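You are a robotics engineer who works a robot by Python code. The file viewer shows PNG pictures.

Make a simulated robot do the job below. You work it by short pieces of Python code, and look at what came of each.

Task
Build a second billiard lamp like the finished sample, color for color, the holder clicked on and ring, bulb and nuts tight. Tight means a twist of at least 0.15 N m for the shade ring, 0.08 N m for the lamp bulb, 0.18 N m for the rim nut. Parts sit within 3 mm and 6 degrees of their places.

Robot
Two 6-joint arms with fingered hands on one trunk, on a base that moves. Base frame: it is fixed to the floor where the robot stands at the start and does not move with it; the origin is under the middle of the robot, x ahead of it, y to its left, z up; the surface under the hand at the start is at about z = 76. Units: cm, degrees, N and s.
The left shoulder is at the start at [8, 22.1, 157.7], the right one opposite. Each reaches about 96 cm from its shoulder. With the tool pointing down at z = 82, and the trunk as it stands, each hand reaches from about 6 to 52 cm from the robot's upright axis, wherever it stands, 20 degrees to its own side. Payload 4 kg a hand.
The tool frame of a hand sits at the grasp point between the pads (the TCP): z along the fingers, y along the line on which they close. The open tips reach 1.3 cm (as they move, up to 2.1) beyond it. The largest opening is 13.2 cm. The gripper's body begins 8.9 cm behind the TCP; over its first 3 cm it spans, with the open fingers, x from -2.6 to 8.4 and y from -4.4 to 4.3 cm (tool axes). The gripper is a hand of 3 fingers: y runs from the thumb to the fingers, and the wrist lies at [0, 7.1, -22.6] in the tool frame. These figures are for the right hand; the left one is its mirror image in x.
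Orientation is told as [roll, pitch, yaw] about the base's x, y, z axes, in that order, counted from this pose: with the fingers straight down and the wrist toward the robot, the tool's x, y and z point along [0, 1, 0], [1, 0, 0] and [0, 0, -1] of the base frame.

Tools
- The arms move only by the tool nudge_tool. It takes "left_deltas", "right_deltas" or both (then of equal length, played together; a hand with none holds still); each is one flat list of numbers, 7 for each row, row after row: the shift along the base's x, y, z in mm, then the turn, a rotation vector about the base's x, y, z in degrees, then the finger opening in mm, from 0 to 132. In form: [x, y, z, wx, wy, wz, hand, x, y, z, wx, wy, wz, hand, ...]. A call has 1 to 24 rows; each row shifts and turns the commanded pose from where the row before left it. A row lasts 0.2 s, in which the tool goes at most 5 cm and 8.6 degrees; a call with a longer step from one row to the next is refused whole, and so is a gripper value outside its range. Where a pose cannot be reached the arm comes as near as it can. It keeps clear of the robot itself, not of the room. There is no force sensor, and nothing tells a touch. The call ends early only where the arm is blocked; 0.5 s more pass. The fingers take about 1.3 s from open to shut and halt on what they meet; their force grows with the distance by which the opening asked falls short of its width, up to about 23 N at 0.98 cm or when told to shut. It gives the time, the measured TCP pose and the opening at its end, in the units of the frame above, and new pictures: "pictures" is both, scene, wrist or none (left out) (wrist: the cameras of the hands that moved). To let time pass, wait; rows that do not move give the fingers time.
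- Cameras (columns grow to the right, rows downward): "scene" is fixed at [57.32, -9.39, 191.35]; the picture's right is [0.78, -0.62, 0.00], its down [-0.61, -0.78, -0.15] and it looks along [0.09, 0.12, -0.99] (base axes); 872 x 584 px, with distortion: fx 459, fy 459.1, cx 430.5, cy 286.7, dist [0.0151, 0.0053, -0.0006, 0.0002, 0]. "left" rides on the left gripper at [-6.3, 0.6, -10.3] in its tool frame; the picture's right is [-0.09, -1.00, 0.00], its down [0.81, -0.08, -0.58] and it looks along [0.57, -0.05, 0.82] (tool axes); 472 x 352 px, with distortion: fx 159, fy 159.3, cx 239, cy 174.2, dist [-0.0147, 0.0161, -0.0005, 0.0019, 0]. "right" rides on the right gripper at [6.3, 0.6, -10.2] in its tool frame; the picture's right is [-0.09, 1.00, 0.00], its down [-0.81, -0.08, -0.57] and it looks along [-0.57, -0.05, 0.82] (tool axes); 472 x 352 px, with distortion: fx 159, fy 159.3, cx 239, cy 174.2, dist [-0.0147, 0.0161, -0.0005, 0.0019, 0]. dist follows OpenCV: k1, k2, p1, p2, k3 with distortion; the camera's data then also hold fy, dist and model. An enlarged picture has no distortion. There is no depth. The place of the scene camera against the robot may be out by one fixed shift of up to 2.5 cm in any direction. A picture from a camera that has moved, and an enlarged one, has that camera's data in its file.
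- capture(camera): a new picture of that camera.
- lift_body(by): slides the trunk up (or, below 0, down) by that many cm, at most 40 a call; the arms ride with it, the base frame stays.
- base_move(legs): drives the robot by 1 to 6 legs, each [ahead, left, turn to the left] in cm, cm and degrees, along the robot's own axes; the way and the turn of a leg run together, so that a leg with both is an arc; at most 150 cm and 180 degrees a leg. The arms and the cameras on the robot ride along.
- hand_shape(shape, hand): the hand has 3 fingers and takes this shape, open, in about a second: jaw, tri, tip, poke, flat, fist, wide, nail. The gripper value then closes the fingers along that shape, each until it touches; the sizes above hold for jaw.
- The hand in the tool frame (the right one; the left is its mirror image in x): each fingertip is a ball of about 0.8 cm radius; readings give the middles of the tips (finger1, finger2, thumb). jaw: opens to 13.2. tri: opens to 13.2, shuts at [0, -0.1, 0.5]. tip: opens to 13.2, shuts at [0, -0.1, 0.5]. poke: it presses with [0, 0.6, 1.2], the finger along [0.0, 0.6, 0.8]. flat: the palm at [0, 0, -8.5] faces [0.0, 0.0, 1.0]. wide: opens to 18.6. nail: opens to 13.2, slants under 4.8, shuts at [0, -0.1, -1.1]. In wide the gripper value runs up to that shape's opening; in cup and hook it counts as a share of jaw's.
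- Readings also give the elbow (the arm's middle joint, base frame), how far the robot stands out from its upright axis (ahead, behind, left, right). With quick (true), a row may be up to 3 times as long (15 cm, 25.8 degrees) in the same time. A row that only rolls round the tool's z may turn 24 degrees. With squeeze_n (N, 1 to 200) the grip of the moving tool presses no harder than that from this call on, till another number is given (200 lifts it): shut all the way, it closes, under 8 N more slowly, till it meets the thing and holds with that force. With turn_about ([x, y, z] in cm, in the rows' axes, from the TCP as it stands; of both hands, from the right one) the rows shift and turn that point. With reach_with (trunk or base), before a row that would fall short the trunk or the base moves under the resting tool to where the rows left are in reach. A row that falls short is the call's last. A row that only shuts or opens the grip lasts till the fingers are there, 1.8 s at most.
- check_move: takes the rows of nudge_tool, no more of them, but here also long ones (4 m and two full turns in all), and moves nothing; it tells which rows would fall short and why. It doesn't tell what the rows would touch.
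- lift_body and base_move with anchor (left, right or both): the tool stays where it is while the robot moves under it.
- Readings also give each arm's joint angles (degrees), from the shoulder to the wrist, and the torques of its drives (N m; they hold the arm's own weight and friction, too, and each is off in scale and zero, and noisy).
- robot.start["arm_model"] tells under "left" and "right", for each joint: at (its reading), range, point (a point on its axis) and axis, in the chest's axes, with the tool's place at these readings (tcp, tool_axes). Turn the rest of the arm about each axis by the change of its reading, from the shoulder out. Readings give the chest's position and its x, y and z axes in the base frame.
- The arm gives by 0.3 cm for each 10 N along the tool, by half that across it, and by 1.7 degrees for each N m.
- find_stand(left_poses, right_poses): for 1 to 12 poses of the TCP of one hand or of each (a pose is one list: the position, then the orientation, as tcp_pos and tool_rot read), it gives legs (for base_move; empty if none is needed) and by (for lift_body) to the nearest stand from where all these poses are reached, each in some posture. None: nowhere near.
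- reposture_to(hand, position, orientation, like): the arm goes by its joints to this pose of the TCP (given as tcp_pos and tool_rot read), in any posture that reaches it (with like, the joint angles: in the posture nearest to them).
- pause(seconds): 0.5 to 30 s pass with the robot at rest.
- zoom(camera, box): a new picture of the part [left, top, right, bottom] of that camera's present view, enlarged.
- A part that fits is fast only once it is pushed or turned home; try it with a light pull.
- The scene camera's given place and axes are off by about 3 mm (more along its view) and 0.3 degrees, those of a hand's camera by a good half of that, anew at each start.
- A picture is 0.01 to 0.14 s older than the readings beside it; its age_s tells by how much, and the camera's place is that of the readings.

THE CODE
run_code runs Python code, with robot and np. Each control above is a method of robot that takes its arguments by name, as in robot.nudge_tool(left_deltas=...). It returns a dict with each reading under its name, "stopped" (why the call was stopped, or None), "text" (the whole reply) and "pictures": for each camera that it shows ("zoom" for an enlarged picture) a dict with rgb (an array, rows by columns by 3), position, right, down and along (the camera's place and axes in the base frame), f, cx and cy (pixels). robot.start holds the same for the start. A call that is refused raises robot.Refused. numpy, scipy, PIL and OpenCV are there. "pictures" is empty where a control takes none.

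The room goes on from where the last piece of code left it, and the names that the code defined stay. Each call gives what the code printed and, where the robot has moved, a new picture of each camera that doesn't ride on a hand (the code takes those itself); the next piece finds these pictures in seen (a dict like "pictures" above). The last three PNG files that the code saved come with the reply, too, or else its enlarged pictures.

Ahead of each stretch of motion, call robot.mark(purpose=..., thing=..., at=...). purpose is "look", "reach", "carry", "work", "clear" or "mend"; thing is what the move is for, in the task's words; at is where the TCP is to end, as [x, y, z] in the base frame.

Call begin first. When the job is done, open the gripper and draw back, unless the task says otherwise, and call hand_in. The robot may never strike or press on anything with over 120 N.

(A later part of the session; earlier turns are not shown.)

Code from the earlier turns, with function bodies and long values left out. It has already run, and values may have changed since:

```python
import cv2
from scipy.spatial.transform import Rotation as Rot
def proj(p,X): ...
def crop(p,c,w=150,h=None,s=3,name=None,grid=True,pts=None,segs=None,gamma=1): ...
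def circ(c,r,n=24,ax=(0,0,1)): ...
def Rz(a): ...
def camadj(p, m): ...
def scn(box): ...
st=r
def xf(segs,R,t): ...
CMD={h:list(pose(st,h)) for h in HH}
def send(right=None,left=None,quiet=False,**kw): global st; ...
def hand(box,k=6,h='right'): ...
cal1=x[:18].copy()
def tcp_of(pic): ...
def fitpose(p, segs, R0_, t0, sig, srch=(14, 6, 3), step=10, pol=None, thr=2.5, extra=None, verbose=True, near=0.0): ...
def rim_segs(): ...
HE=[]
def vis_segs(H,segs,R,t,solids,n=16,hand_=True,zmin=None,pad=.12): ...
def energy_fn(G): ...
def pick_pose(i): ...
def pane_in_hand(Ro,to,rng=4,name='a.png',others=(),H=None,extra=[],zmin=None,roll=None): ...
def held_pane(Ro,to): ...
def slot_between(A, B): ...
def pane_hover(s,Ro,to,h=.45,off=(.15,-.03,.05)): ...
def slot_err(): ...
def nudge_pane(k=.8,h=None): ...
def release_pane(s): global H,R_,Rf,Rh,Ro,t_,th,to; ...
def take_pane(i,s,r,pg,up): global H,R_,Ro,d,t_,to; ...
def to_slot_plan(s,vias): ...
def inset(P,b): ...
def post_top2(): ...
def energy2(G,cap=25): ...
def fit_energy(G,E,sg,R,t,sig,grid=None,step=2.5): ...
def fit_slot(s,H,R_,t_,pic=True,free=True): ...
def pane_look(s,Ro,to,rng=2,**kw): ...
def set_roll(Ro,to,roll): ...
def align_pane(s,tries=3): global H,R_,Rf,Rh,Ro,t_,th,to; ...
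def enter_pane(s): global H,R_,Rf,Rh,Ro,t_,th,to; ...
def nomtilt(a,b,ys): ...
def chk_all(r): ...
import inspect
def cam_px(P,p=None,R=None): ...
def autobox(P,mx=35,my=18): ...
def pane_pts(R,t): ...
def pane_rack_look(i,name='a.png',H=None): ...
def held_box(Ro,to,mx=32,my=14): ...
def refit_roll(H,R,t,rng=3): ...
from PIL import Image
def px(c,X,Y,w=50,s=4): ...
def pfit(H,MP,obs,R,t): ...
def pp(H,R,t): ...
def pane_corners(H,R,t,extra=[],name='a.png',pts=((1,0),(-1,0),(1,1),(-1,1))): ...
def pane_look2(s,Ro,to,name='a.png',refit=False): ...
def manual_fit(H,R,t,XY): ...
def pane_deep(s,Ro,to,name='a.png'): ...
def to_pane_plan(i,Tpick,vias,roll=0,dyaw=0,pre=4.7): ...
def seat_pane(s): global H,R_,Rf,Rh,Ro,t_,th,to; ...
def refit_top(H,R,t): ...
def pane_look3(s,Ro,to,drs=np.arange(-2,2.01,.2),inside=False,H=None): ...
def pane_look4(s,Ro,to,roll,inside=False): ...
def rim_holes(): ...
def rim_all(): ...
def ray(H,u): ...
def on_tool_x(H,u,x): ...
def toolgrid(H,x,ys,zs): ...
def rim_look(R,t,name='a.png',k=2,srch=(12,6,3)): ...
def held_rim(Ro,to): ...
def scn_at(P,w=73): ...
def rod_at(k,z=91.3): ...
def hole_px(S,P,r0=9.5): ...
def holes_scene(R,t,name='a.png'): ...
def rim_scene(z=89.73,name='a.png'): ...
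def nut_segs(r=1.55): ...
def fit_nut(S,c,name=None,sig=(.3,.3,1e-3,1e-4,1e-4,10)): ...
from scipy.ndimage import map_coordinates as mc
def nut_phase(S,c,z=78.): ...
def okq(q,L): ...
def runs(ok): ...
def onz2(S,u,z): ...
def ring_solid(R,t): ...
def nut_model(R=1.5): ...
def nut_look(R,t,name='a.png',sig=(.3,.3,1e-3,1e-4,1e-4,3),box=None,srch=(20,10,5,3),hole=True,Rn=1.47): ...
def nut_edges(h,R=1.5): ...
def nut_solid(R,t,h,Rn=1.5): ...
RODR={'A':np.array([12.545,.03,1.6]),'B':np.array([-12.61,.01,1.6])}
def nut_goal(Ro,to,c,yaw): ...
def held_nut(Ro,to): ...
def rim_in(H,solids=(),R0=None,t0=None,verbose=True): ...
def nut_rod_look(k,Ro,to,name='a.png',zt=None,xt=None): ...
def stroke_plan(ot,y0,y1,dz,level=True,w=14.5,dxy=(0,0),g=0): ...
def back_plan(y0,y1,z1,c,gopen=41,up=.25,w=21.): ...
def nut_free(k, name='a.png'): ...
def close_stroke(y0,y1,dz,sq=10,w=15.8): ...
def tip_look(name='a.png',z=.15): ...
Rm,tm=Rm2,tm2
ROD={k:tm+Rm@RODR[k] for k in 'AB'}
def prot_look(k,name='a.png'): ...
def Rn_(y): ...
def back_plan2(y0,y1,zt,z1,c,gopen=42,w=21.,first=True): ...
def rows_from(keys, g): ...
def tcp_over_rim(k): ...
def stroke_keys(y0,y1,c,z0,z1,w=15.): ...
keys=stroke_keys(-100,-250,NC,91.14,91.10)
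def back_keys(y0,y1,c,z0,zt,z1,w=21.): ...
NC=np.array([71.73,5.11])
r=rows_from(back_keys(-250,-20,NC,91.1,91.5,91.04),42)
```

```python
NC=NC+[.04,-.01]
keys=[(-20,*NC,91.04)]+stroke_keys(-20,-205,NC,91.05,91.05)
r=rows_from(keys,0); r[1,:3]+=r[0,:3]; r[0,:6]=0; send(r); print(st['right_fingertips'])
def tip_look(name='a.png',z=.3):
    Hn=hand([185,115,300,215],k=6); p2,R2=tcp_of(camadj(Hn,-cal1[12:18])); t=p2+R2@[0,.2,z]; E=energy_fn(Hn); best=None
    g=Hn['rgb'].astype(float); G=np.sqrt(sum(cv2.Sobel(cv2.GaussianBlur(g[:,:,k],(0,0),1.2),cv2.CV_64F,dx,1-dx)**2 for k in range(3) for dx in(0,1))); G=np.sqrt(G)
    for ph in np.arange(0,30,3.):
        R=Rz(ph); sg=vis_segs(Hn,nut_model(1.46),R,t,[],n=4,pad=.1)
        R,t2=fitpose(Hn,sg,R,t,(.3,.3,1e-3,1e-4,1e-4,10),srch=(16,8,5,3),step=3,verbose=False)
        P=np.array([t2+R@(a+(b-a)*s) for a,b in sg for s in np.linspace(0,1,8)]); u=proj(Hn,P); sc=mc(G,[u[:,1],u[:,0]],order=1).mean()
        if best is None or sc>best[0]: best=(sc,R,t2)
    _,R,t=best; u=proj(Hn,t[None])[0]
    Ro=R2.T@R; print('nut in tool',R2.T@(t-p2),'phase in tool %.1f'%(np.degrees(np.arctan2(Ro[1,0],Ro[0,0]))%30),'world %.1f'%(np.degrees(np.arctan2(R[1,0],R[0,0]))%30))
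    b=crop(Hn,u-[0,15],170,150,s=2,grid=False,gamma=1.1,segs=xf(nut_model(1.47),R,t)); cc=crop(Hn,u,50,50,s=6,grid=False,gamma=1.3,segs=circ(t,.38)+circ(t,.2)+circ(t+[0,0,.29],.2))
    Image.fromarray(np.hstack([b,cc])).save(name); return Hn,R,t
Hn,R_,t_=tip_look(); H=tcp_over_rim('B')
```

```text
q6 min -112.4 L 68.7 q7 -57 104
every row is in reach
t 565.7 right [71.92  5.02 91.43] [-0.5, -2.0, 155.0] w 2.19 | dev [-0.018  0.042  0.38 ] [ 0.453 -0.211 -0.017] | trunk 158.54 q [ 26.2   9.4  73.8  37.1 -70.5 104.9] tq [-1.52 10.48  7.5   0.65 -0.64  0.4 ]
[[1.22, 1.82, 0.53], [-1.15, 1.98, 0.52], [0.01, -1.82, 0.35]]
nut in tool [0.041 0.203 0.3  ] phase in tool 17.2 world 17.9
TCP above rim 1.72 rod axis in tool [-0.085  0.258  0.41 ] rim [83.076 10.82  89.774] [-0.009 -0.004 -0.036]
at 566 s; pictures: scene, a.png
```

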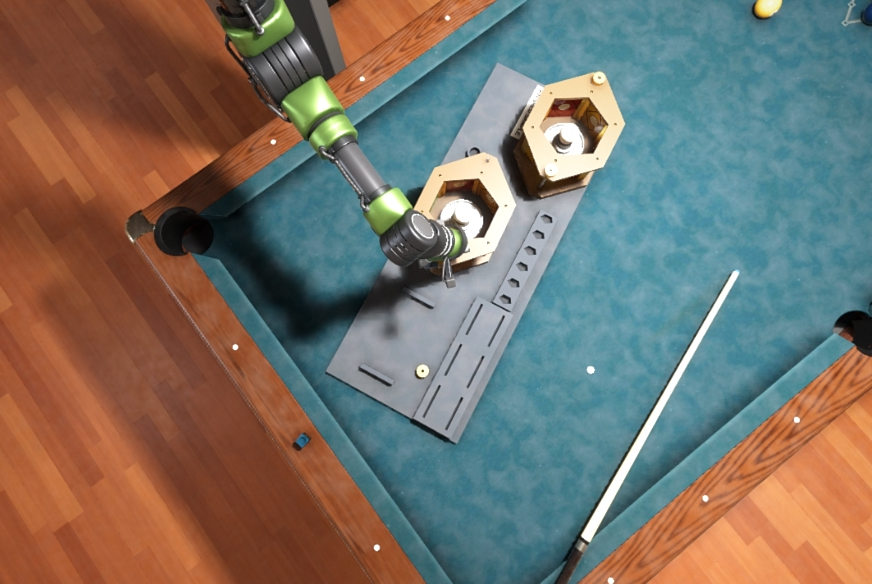

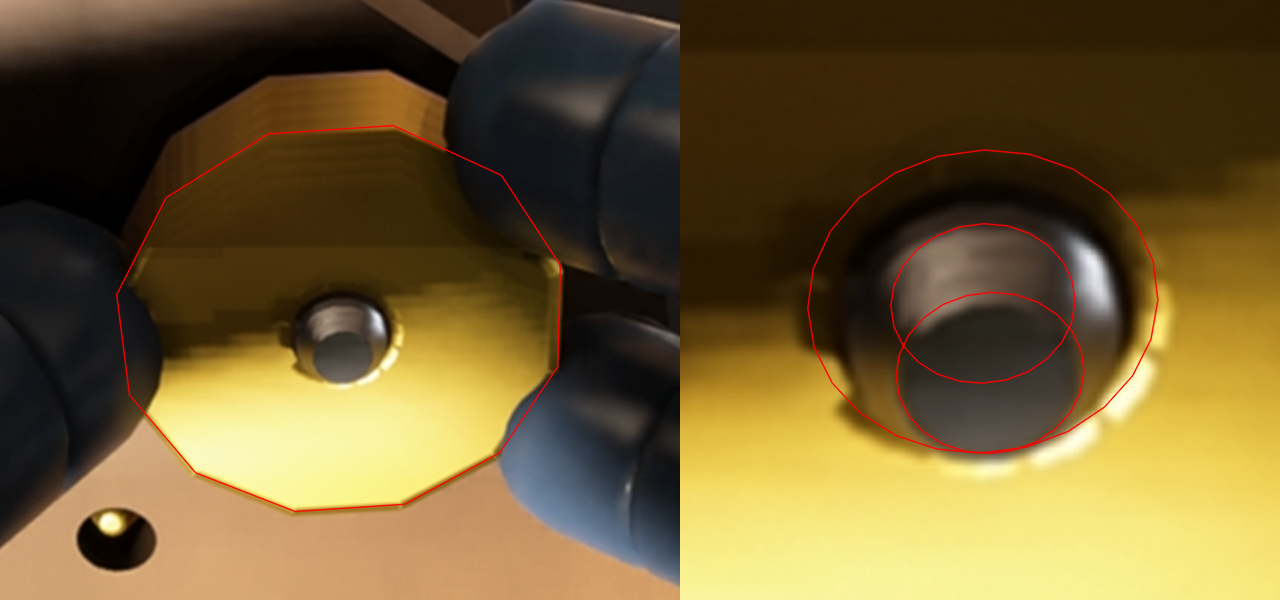

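```python
r=rows_from(back_keys(-205,-20,NC,91.05,91.45,90.99),41); send(r)
Hn,R_,t_=tip_look(); H=tcp_over_rim('B'); print(st['right_fingertips'])
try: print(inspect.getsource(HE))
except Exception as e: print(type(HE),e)
```

```text
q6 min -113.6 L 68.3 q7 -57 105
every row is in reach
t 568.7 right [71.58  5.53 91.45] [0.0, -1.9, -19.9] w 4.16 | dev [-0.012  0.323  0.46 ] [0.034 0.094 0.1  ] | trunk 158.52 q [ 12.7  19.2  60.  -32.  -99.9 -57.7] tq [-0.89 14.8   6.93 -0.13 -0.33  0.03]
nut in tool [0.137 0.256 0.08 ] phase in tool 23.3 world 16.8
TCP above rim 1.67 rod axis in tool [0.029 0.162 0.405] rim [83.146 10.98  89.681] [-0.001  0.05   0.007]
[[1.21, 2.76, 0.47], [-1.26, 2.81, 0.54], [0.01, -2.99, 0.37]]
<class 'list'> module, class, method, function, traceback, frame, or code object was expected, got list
at 569 s; pictures: scene, a.png
```

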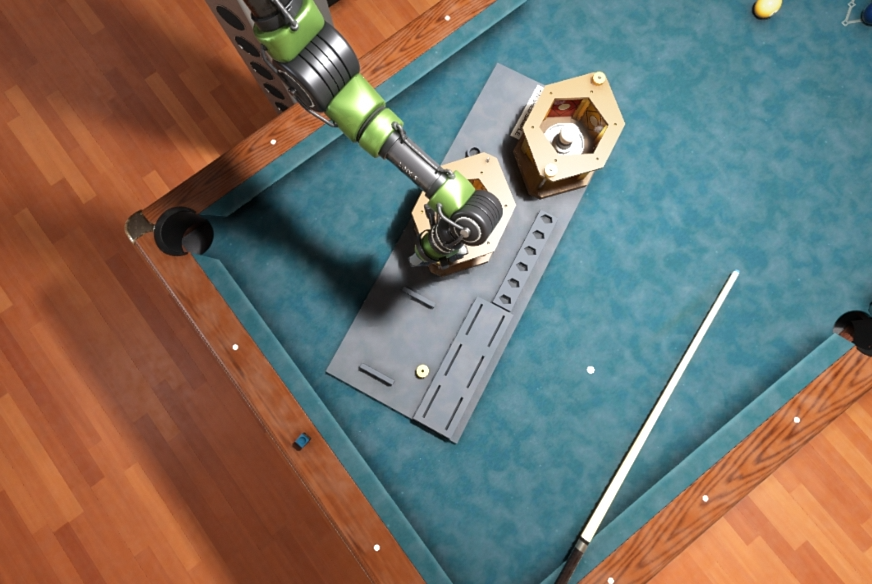

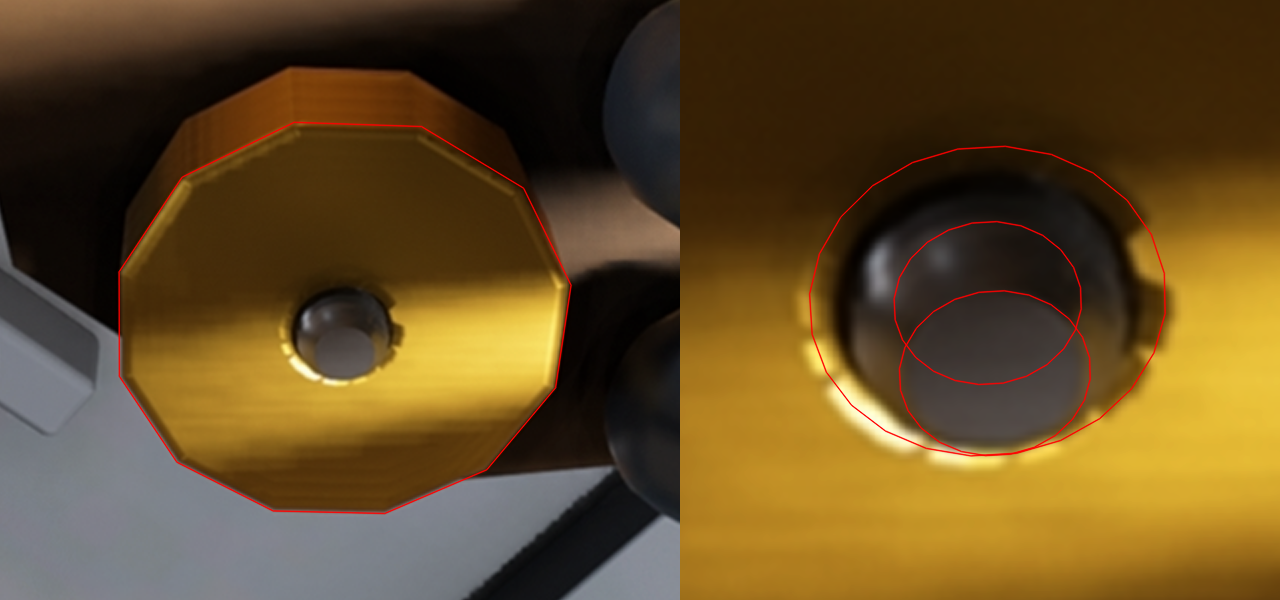

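```python
def true_yawdev(k,H=None):
    H=H or hand([40,10,450,300],k=3); p_,Rt=tcp_of(camadj(H,-cal1[12:18])); Rr,tr,sgr=rim_in(H,[nut_solid(Rz(0),ROD[k]-[0,0,.2],.9)],Rm,tm+[0,0,.03],verbose=False)
    D=Rm@Rr.T; Rtrue=D@Rt; ptrue=tm+D@(p_-tr); rod=tr+Rr@RODR[k]
    rv=Rot.from_matrix(Rtrue@CMD['right'][1].T).as_rotvec(degrees=True)
    print('true dev',ptrue-CMD['right'][0],rv,'TCP above rim %.2f'%(p_[2]-rod[2]+1.6),'rod in tool',Rt.T@(np.r_[rod[:2],p_[2]-.4]-p_)); return rv[2]
true_yawdev('B')
OT=np.array([0,.18,.4]); NC=(CMD['right'][0]+CMD['right'][1]@OT)[:2]+(CMD['right'][1]@[.02,0,0])[:2]; YN=-60.
keys=[(-20,*NC,90.99)]+[(y,*NC,z) for y,z in zip((-25,-35,-45,-55,-60),(90.93,90.88,90.87,90.86,90.86))]
r=rows_from(keys,0); r[1,:3]+=r[0,:3]; r[0,:6]=0; send(r,squeeze_n=20); print(st['right_fingertips'])
Hn,R_,t_=tip_look(); true_yawdev('B')
```

```text
true dev [-0.019  0.251  0.426] [0.019 0.106 0.071] TCP above rim 1.67 rod in tool [0.031 0.162 0.405]
q6 min -110.5 L 68.3 q7 -57 -22
every row is in reach
t 571.3 right [71.72  5.5  91.25] [0.1, -2.1, -59.8] w 2.39 | dev [0.036 0.172 0.39 ] [-0.036 -0.137  0.204] | trunk 158.52 q [  16.4   24.7   51.5  -14.2 -111.3  -22.8] tq [-0.18 15.21  6.22 -0.15 -0.44  0.24]
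[[1.25, 1.8, 0.34], [-1.22, 1.86, 0.44], [0.0, -1.74, 0.36]]
nut in tool [-0.011  0.271  0.302] phase in tool 19.9 world 10.2
true dev [-0.017  0.239  0.442] [-0.051  0.102  0.291] TCP above rim 1.55 rod in tool [0.    0.146 0.405]
at 571 s; pictures: scene, a.png
```

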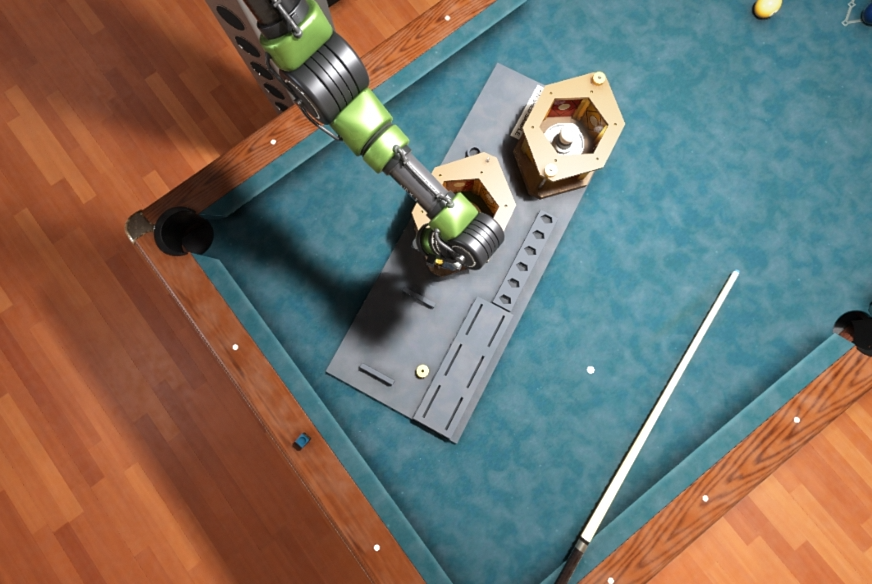

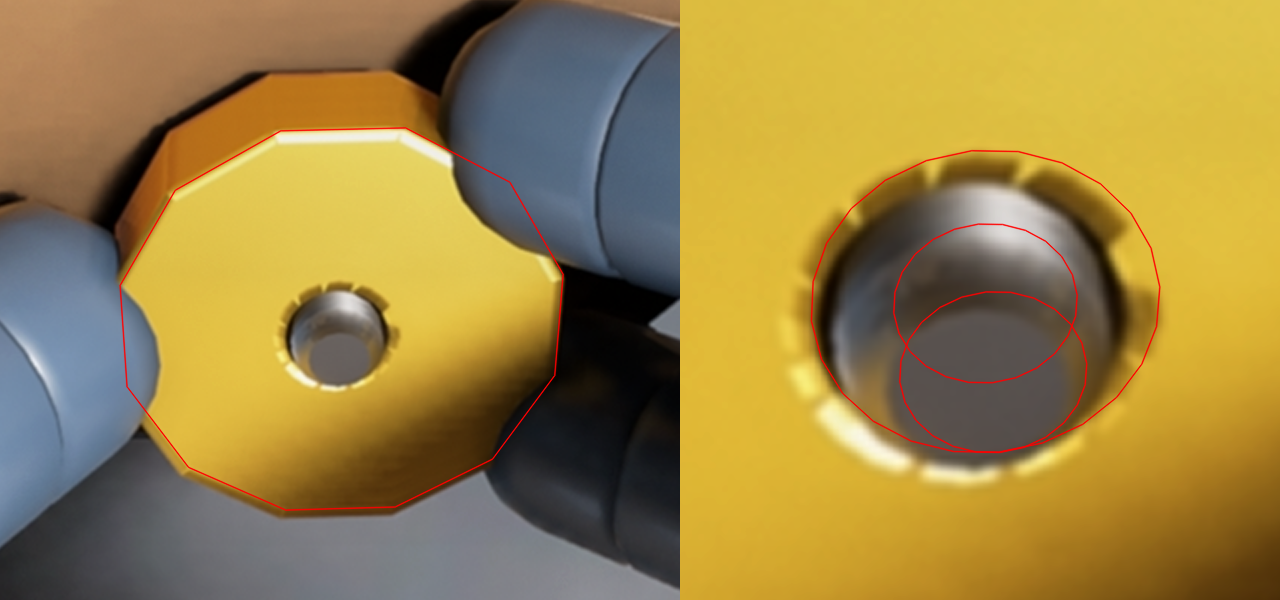

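```python
def turn_more(deg,z=None,n=3,k='B'):
    global YN,Hn,R_,t_
    z=CMD['right'][0][2] if z is None else z
    r=rows_from([(YN-deg*t,*NC,z) for t in np.cumsum([.3]+[.45]*(n-2)+[.25])/(.55+.45*(n-2))],0); YN-=deg; send(r); print(st['right_fingertips'])
    Hn,R_,t_=tip_look(); return true_yawdev(k)
turn_more(20)
```

```text
q6 min -112.2 L 68.7 q7 -22 -4
every row is in reach
t 572.4 right [71.77  5.67 91.34] [-0.3, -2.3, -80.0] w 2.38 | dev [0.023 0.319 0.48 ] [-0.347  0.243 -0.011] | trunk 158.52 q [  18.5   25.5   50.1   -2.7 -113.2   -3.9] tq [-0.52 13.43  5.6   0.21 -1.    0.19]
[[1.25, 1.8, 0.34], [-1.17, 1.96, 0.53], [-0.03, -1.65, 0.2]]
nut in tool [-0.013  0.281  0.303] phase in tool 19.7 world 20.4
true dev [0.009 0.263 0.431] [-0.273  0.273  0.025] TCP above rim 1.54 rod in tool [-0.038  0.166  0.407]
at 572 s; pictures: scene, a.png
```

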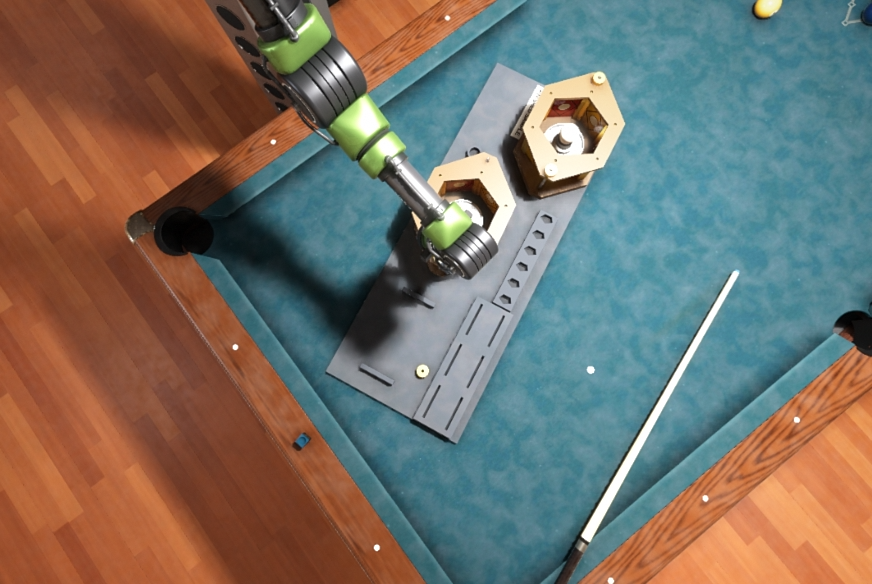

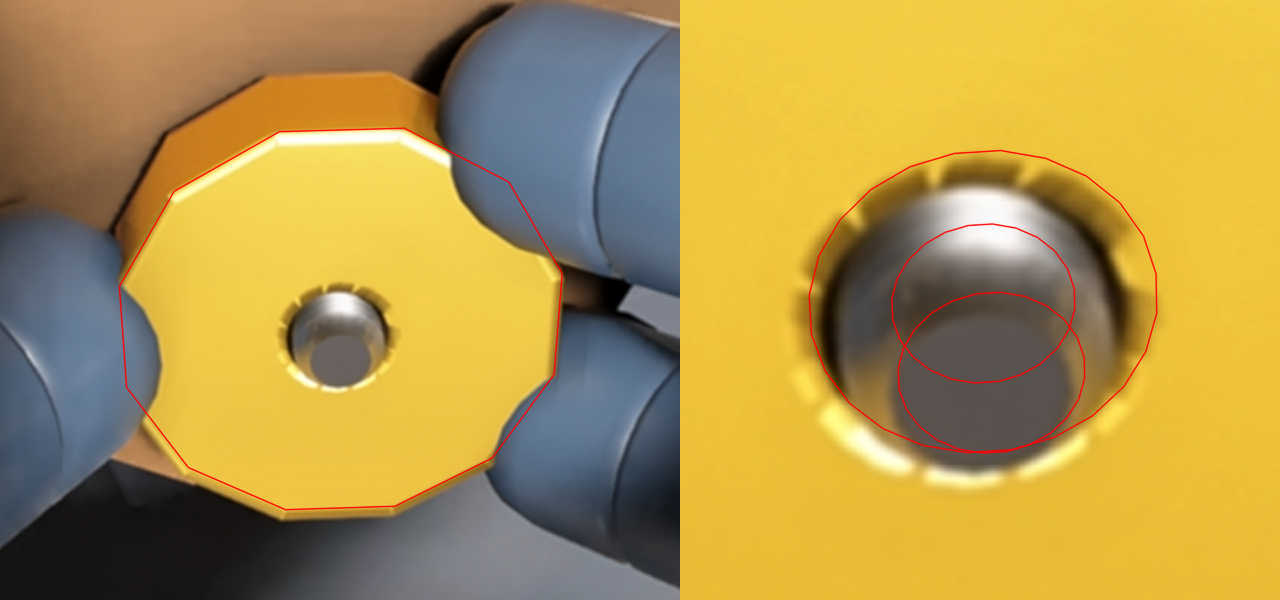

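```python
turn_more(30,z=90.88,n=4)
```

```text
q6 min -112.3 L 68.7 q7 -4 24
every row is in reach
t 573.9 right [71.89  5.61 91.29] [0.1, -1.9, -110.1] w 2.36 | dev [0.043 0.268 0.41 ] [ 0.06  -0.128 -0.097] | trunk 158.6 q [  22.1   24.7   51.5   14.9 -111.2   23.7] tq [ 0.57 15.01  5.84  0.   -1.21  0.43]
[[1.25, 1.8, 0.34], [-1.19, 1.91, 0.48], [-0.03, -1.65, 0.2]]
nut in tool [-0.059  0.282  0.303] phase in tool 19.8 world 20.0
true dev [0.021 0.247 0.417] [ 0.077  0.036 -0.036] TCP above rim 1.55 rod in tool [-0.057  0.179  0.406]
at 574 s; pictures: scene, a.png
```

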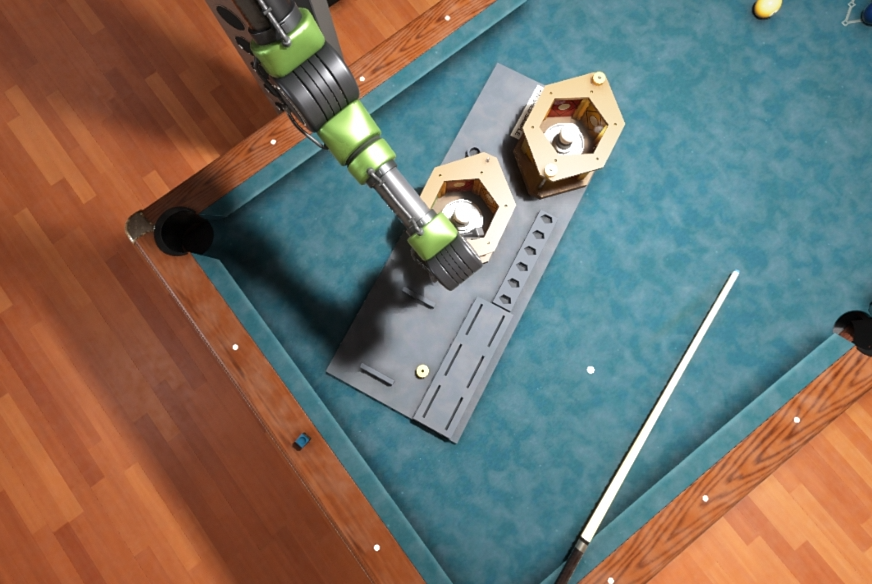

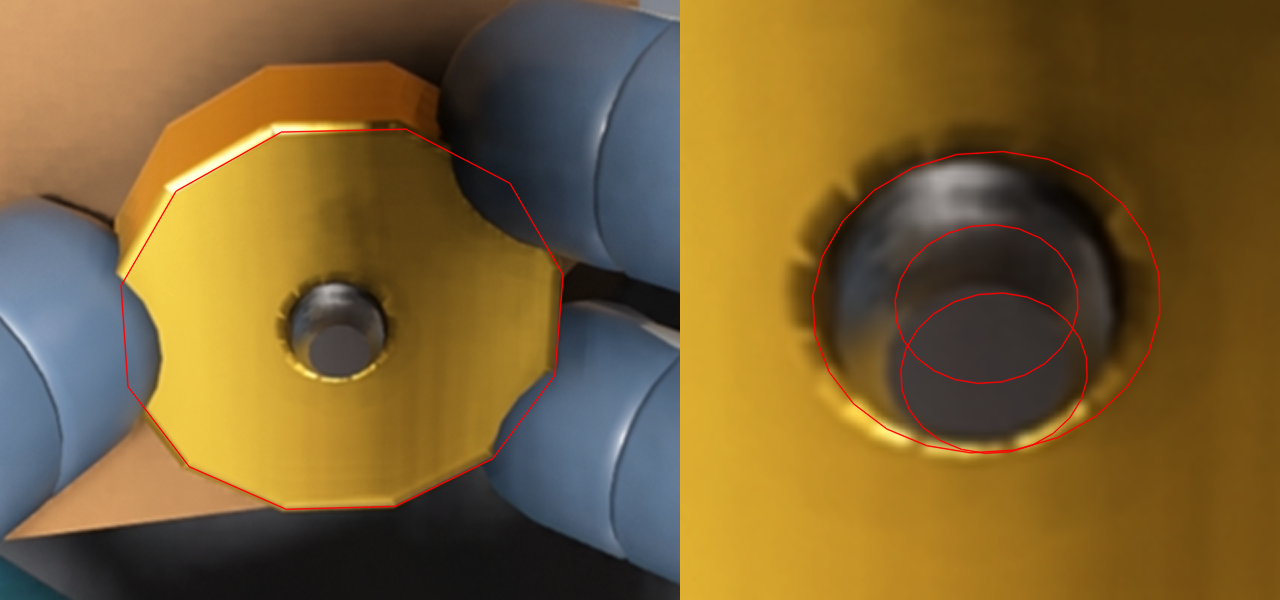

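```python
NC=NC+[.04,0]; turn_more(32,z=90.9,n=4)
```

```text
q6 min -110.1 L 68.3 q7 23 52
every row is in reach
t 575.4 right [71.95  5.47 91.31] [0.1, -2.0, -141.9] w 2.22 | dev [-0.024  0.191  0.41 ] [-0.079 -0.062  0.103] | trunk 158.6 q [  25.1   20.2   58.5   29.8 -102.6   51.7] tq [-0.37 12.74  6.25  0.33 -1.08  0.54]
[[1.14, 1.78, 0.43], [-1.19, 1.91, 0.48], [-0.03, -1.76, 0.29]]
nut in tool [0.064 0.203 0.3  ] phase in tool 17.9 world 20.1
true dev [-0.066  0.292  0.469] [-0.085 -0.032 -0.199] TCP above rim 1.62 rod in tool [0.015 0.202 0.407]
at 575 s; pictures: scene, a.png
```

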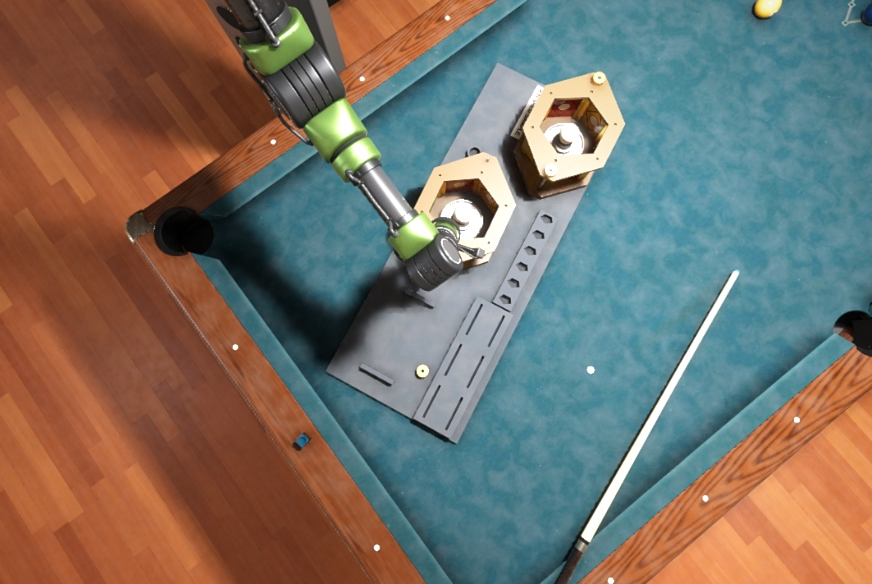

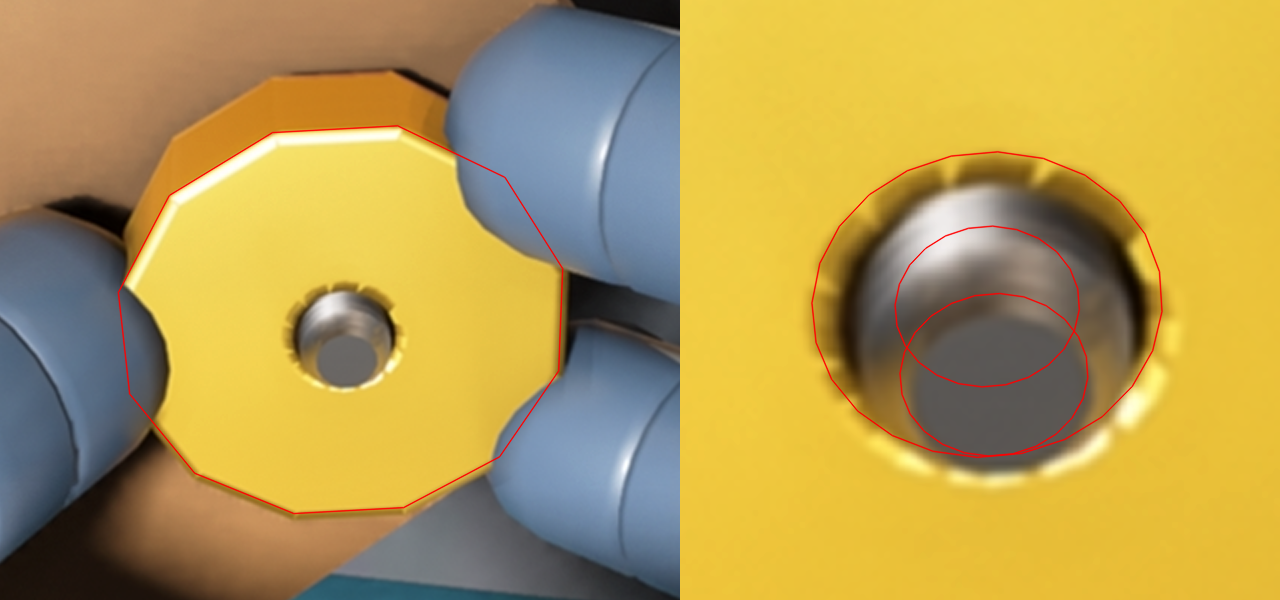

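```python
turn_more(15,z=90.9,n=3)
```

```text
q6 min -101.6 L 66.8 q7 52 64
every row is in reach
t 576.6 right [71.98  5.42 91.31] [-0.1, -1.8, -156.9] w 2.21 | dev [-0.02   0.184  0.41 ] [ 0.17  -0.145  0.097] | trunk 158.6 q [ 26.1  17.9  61.9  34.5 -96.4  64.2] tq [-0.55 11.87  6.2   0.58 -1.06  0.5 ]
[[1.14, 1.78, 0.43], [-1.19, 1.91, 0.48], [-0.03, -1.76, 0.29]]
nut in tool [0.061 0.181 0.299] phase in tool 19.6 world 3.5
true dev [-0.052  0.282  0.466] [ 0.08  -0.071 -0.048] TCP above rim 1.62 rod in tool [0.006 0.207 0.407]
at 577 s; pictures: scene, a.png
```

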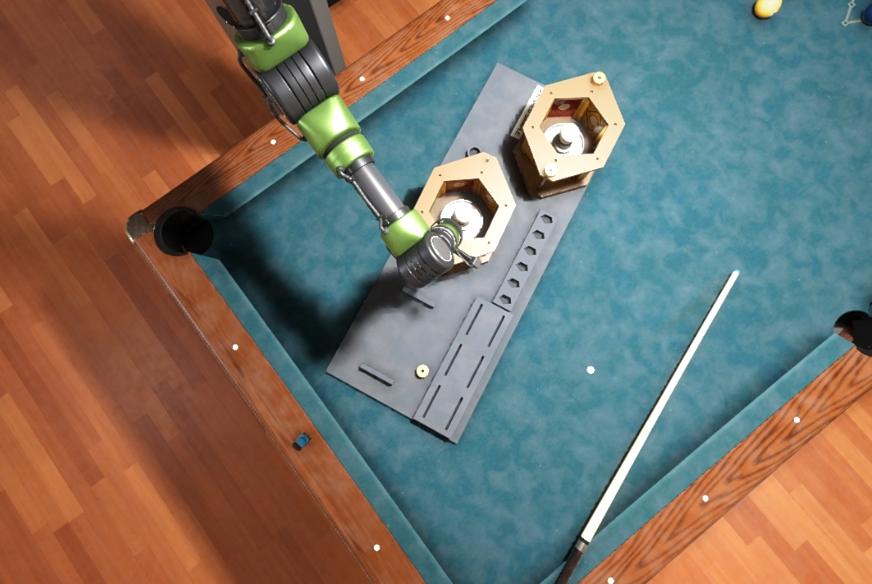

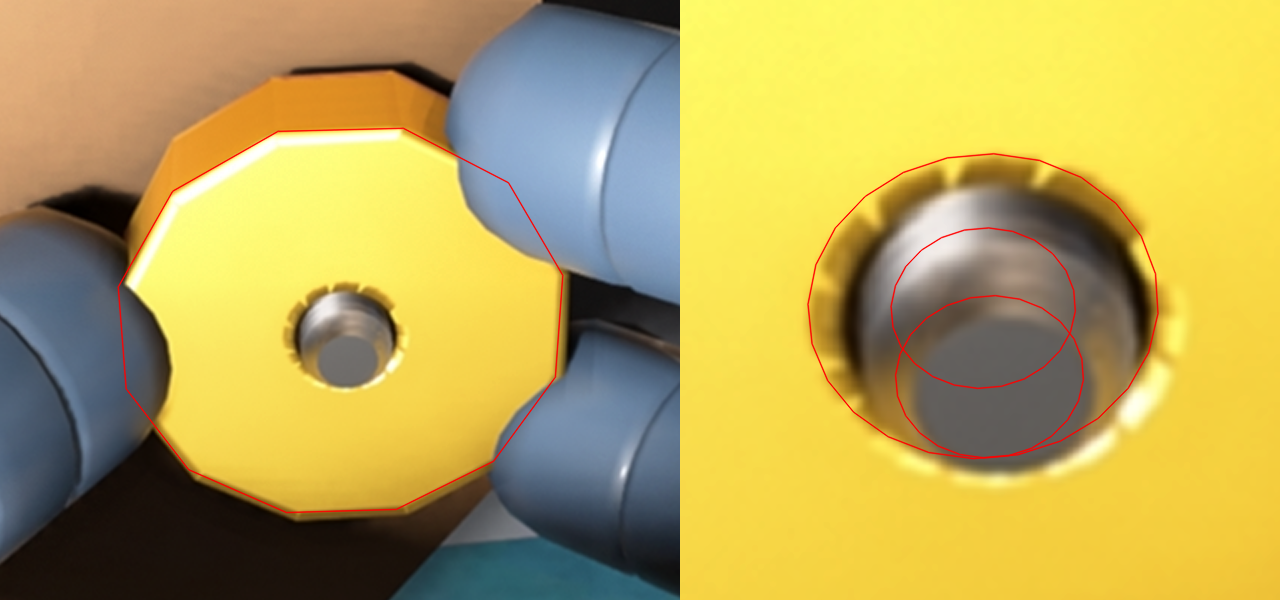

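```python
HN=[Hn]; turn_more(28,z=90.91,n=4); HN.append(Hn)
```

```text
q6 min -95.4 L 65.8 q7 64 87
every row is in reach
t 577.8 right [72.09  5.31 91.31] [-0.4, -1.9, 174.9] w 2.19 | dev [0.076 0.167 0.4  ] [ 0.389 -0.135 -0.114] | trunk 158.63 q [ 26.7  12.8  69.1  38.6 -81.9  87.5] tq [-0.91 10.55  6.85  1.01 -0.69  0.47]
[[1.21, 1.71, 0.46], [-1.19, 1.91, 0.48], [-0.03, -1.76, 0.29]]
nut in tool [0.036 0.159 0.298] phase in tool 18.3 world 6.6
true dev [-0.051  0.336  0.469] [ 0.11   0.075 -0.446] TCP above rim 1.63 rod in tool [0.074 0.197 0.406]
at 578 s; pictures: scene, a.png
```

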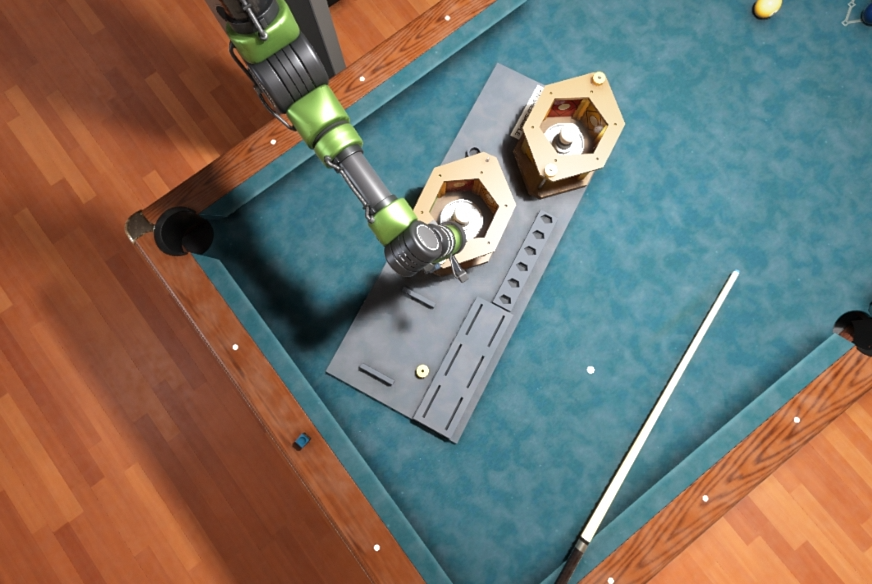

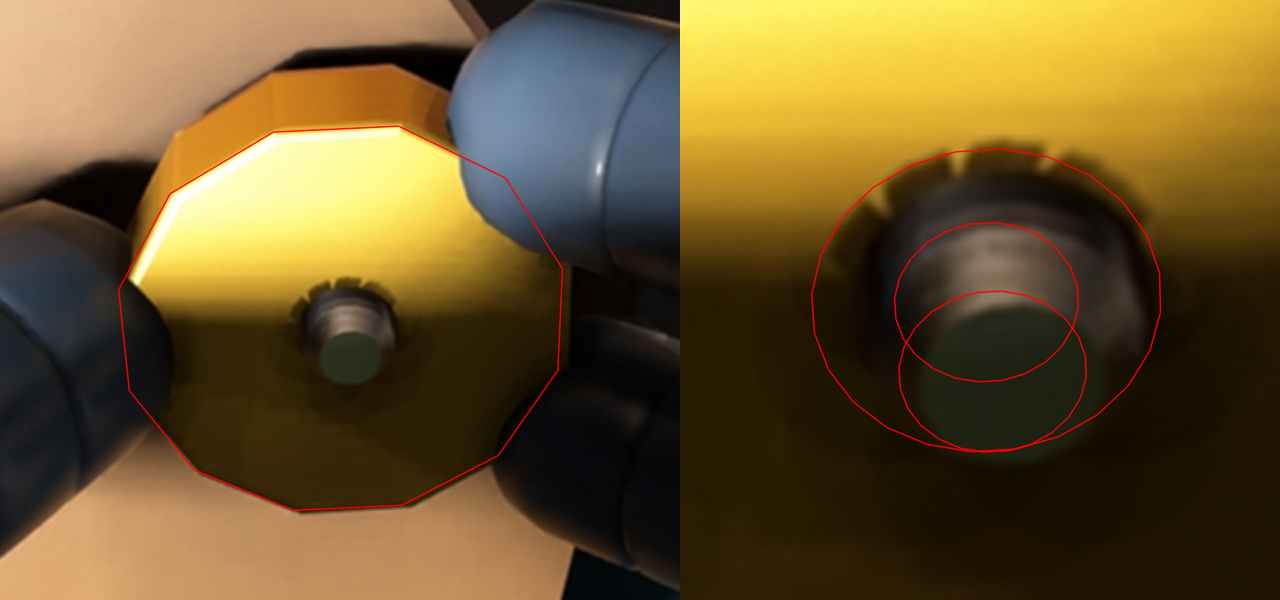

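```python
turn_more(30,z=90.91,n=4); HN.append(Hn)
```

```text
q6 min -81.0 L 63.7 q7 87 114
every row is in reach
t 579.0 right [71.93  5.28 91.36] [0.0, -2.0, 145.0] w 2.18 | dev [-0.05   0.231  0.45 ] [0. 0. 0.] | trunk 158.63 q [ 25.3   7.5  76.   34.5 -64.1 114.3] tq [-1.8   9.63  6.96  0.76 -0.57  0.4 ]
[[1.21, 1.71, 0.46], [-1.19, 1.77, 0.54], [-0.03, -1.76, 0.29]]
nut in tool [0.066 0.155 0.298] phase in tool 16.5 world 8.6
true dev [-0.05   0.381  0.462] [-0.36   0.24  -0.291] TCP above rim 1.62 rod in tool [0.108 0.134 0.405]
at 579 s; pictures: scene, a.png
```

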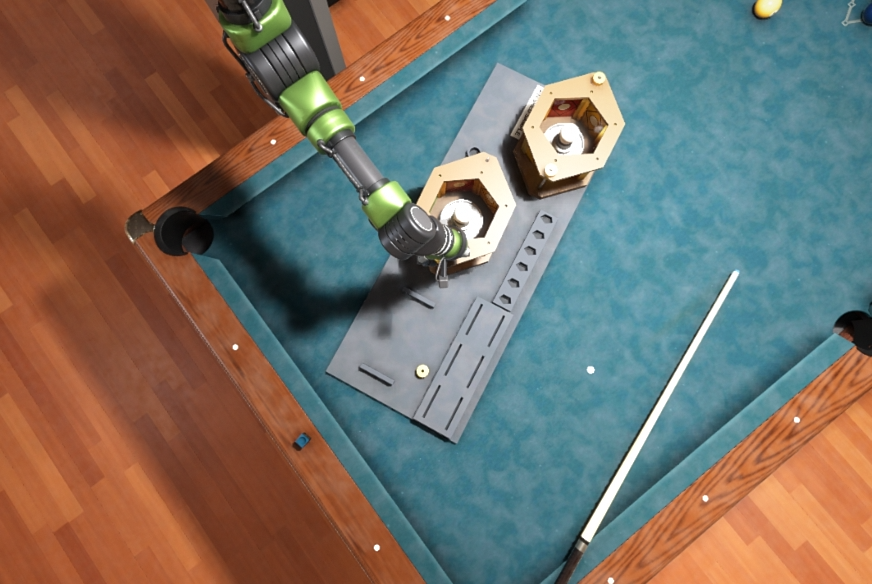

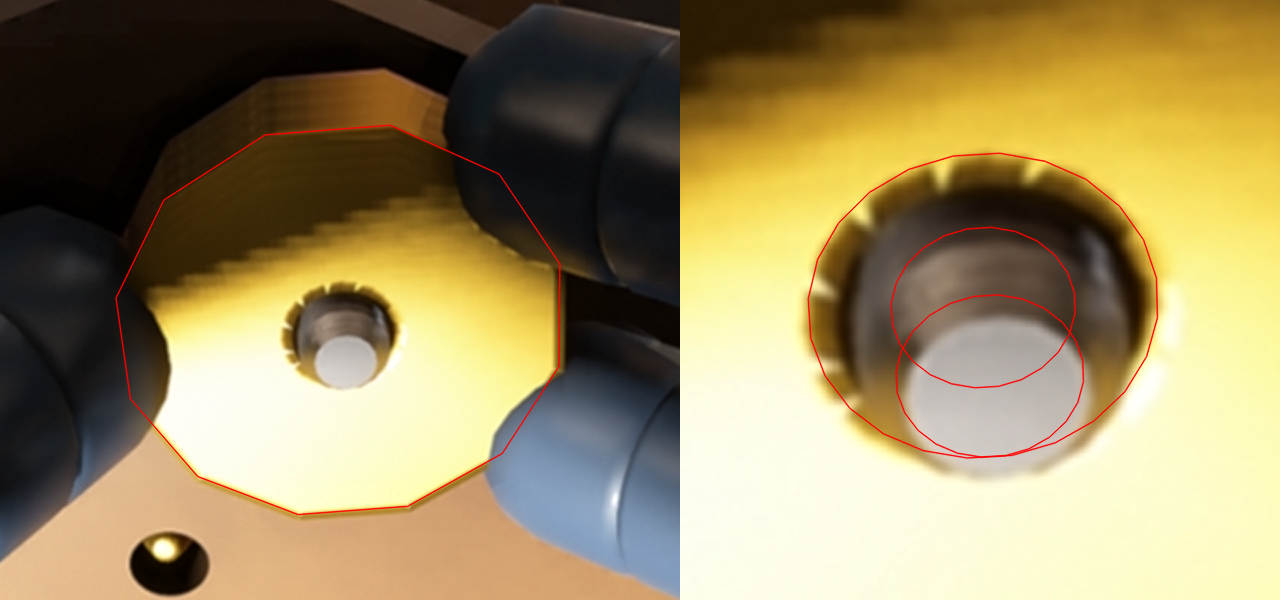

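```python
OT=np.array([.04,.17,.4]); turn_more(33,z=90.9,n=4); HN.append(Hn)
```

```text
q6 min -63.4 L 61.6 q7 114 155
every row is in reach
t 580.3 right [71.8   5.08 91.3 ] [0.0, -1.8, 112.2] w 2.17 | dev [-0.127  0.076  0.4  ] [-0.185 -0.075  0.2  ] | trunk 158.63 q [ 21.7   4.   80.3  15.8 -48.5 154.3] tq [-2.34  8.53  7.64  0.67 -0.21  0.31]
[[1.21, 1.71, 0.46], [-1.19, 1.77, 0.54], [-0.03, -1.76, 0.29]]
nut in tool [0.04  0.122 0.298] phase in tool 12.6 world 9.6
true dev [-0.09   0.389  0.519] [-0.472  0.4   -0.302] TCP above rim 1.67 rod in tool [0.071 0.053 0.402]
at 580 s; pictures: scene, a.png
```

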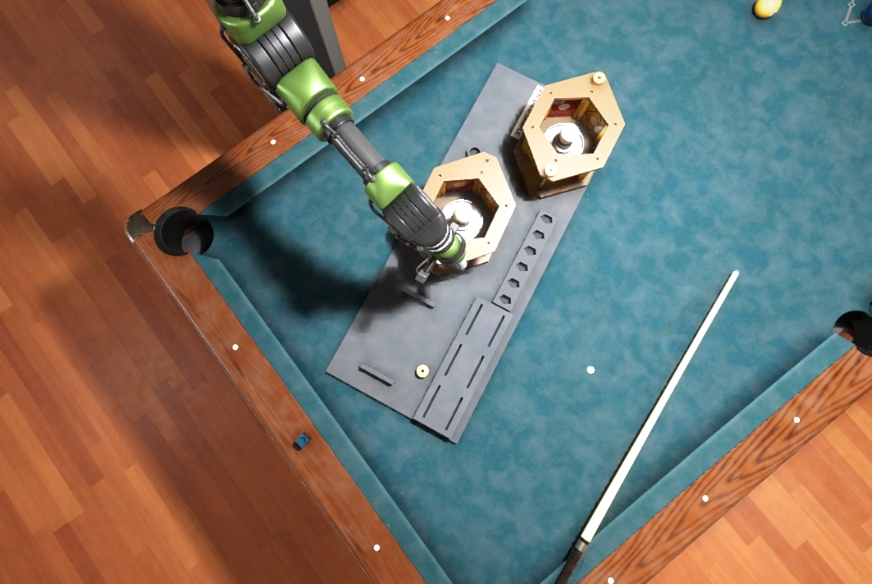

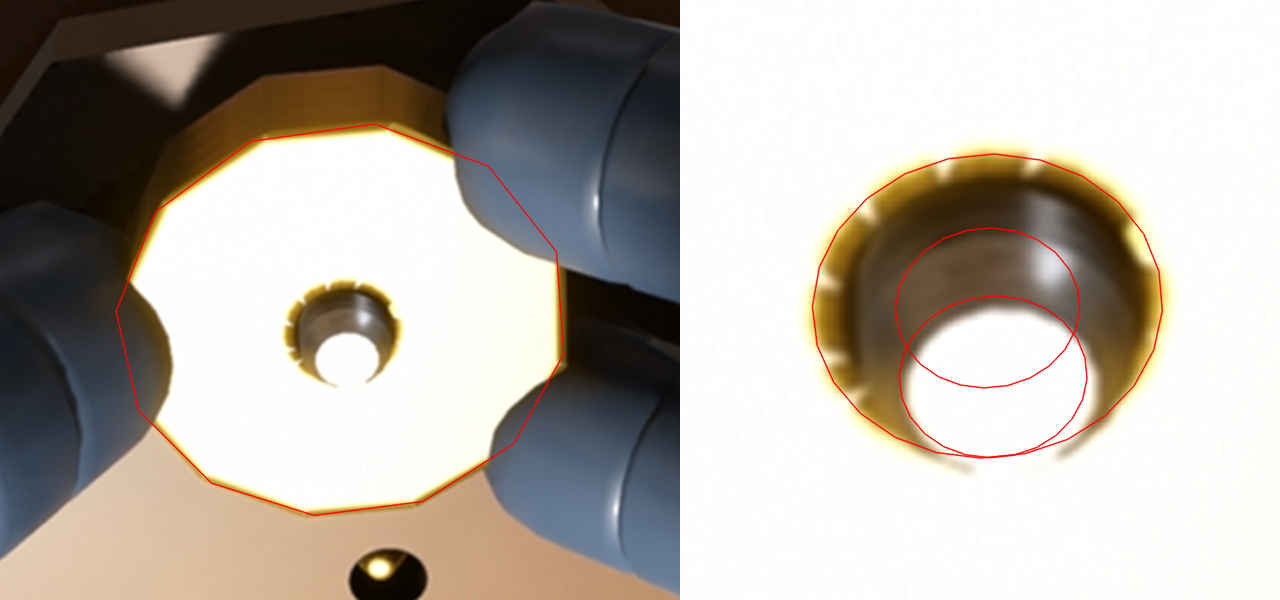

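```python
def scene_rim():
    S=scn([385,135,545,300]); sg=[s for s in rim_segs() if ((s[0]+s[1])/2)@[1,-.5,0]>2]
    R,t=fitpose(S,sg,Rm,tm,[.3,.3,1e-3,1e-4,1e-4,1.],srch=(8,4,2),step=4,verbose=False); print('scene rim',t-tm,Rot.from_matrix(R@Rm.T).as_rotvec(degrees=True)[2]); return S
S=scene_rim()
def springback(k,g=41):
    box=[40,10,450,300]; H0=hand(box,k=3); send([[0,0,0,0,0,0,g]]); H1=hand(box,k=3)
    # relative pose from the rim and lamp as seen before and after (same camera data for both)
    H1b=dict(H0); H1b['rgb']=H1['rgb']; ns=[nut_solid(Rz(0),ROD[k]-[0,0,.2],.9)]
    R0,t0,sg0=rim_in(H0,ns,Rm,tm+[0,0,.03],verbose=False); sg=vis_segs(H1,sg0,R0,t0,ns,pad=.5,n=8)
    Ra,ta=fitpose(H0,sg,R0,t0,[.3,.3,.3,1,1,1],srch=(4,2.5),step=3,verbose=True); Rb,tb=fitpose(H1b,sg,Ra,ta,[.3,.3,.3,1,1,1],srch=(14,8,4,2.5),step=3,verbose=True)
    D=Ra@Rb.T; rv=Rot.from_matrix(D).as_rotvec(degrees=True); p_,_=tcp_of(camadj(H0,-cal1[12:18])); dp=ta+D@(p_-tb)-p_
    print('hand sprang by',dp,rv,'=> twist %.2f N m'%(-rv[2]/1.7)); return H0,H1
tq0=np.array(st['right_joint torques']); H0,H1=springback('B'); print(tq0-np.array(st['right_joint torques']))
ims=[crop(scn_at(ROD['A']),proj(scn_at(ROD['A']),ROD['A'][None])[0]+[0,8],35,35,s=7,grid=False,segs=circ(ROD['A'],.2)+circ(ROD['A']-[0,0,1.6],.355))]; Image.fromarray(ims[0]).save('b.png')
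Hn,R_,t_=tip_look()
```

```text
scene rim [ 0.032 -0.011  0.   ] 0.4908605005627186
t 581.9 right [71.84  5.2  91.26] [0.1, -1.8, 112.1] w 4.46 | dev [-0.087  0.196  0.36 ] [-0.223  0.018  0.103] | trunk 158.61 q [ 21.5   4.   80.3  15.5 -48.5 154.6] tq [-1.44 10.54  8.05  0.48  0.25  0.12]
 fit [ 0.003 -0.003 -0.005 -0.049  0.01  -0.011] sd [0.018 0.011 0.017 0.068 0.09  0.075] n 201 med 0.33 inl 1.00
 fit [-0.069  0.042 -0.041 -0.385 -0.046 -0.185] sd [0.017 0.011 0.016 0.069 0.086 0.08 ] n 203 med 0.35 inl 1.00
hand sprang by [ 0.105 -0.053  0.051] [0.322 0.211 0.189] => twist -0.11 N m
[-0.9  -2.01  0.37 -0.41  0.19 -0.46  0.19]
nut in tool [0.041 0.117 0.467] phase in tool 14.0 world 8.2
at 582 s; pictures: scene, b.png, a.png
```

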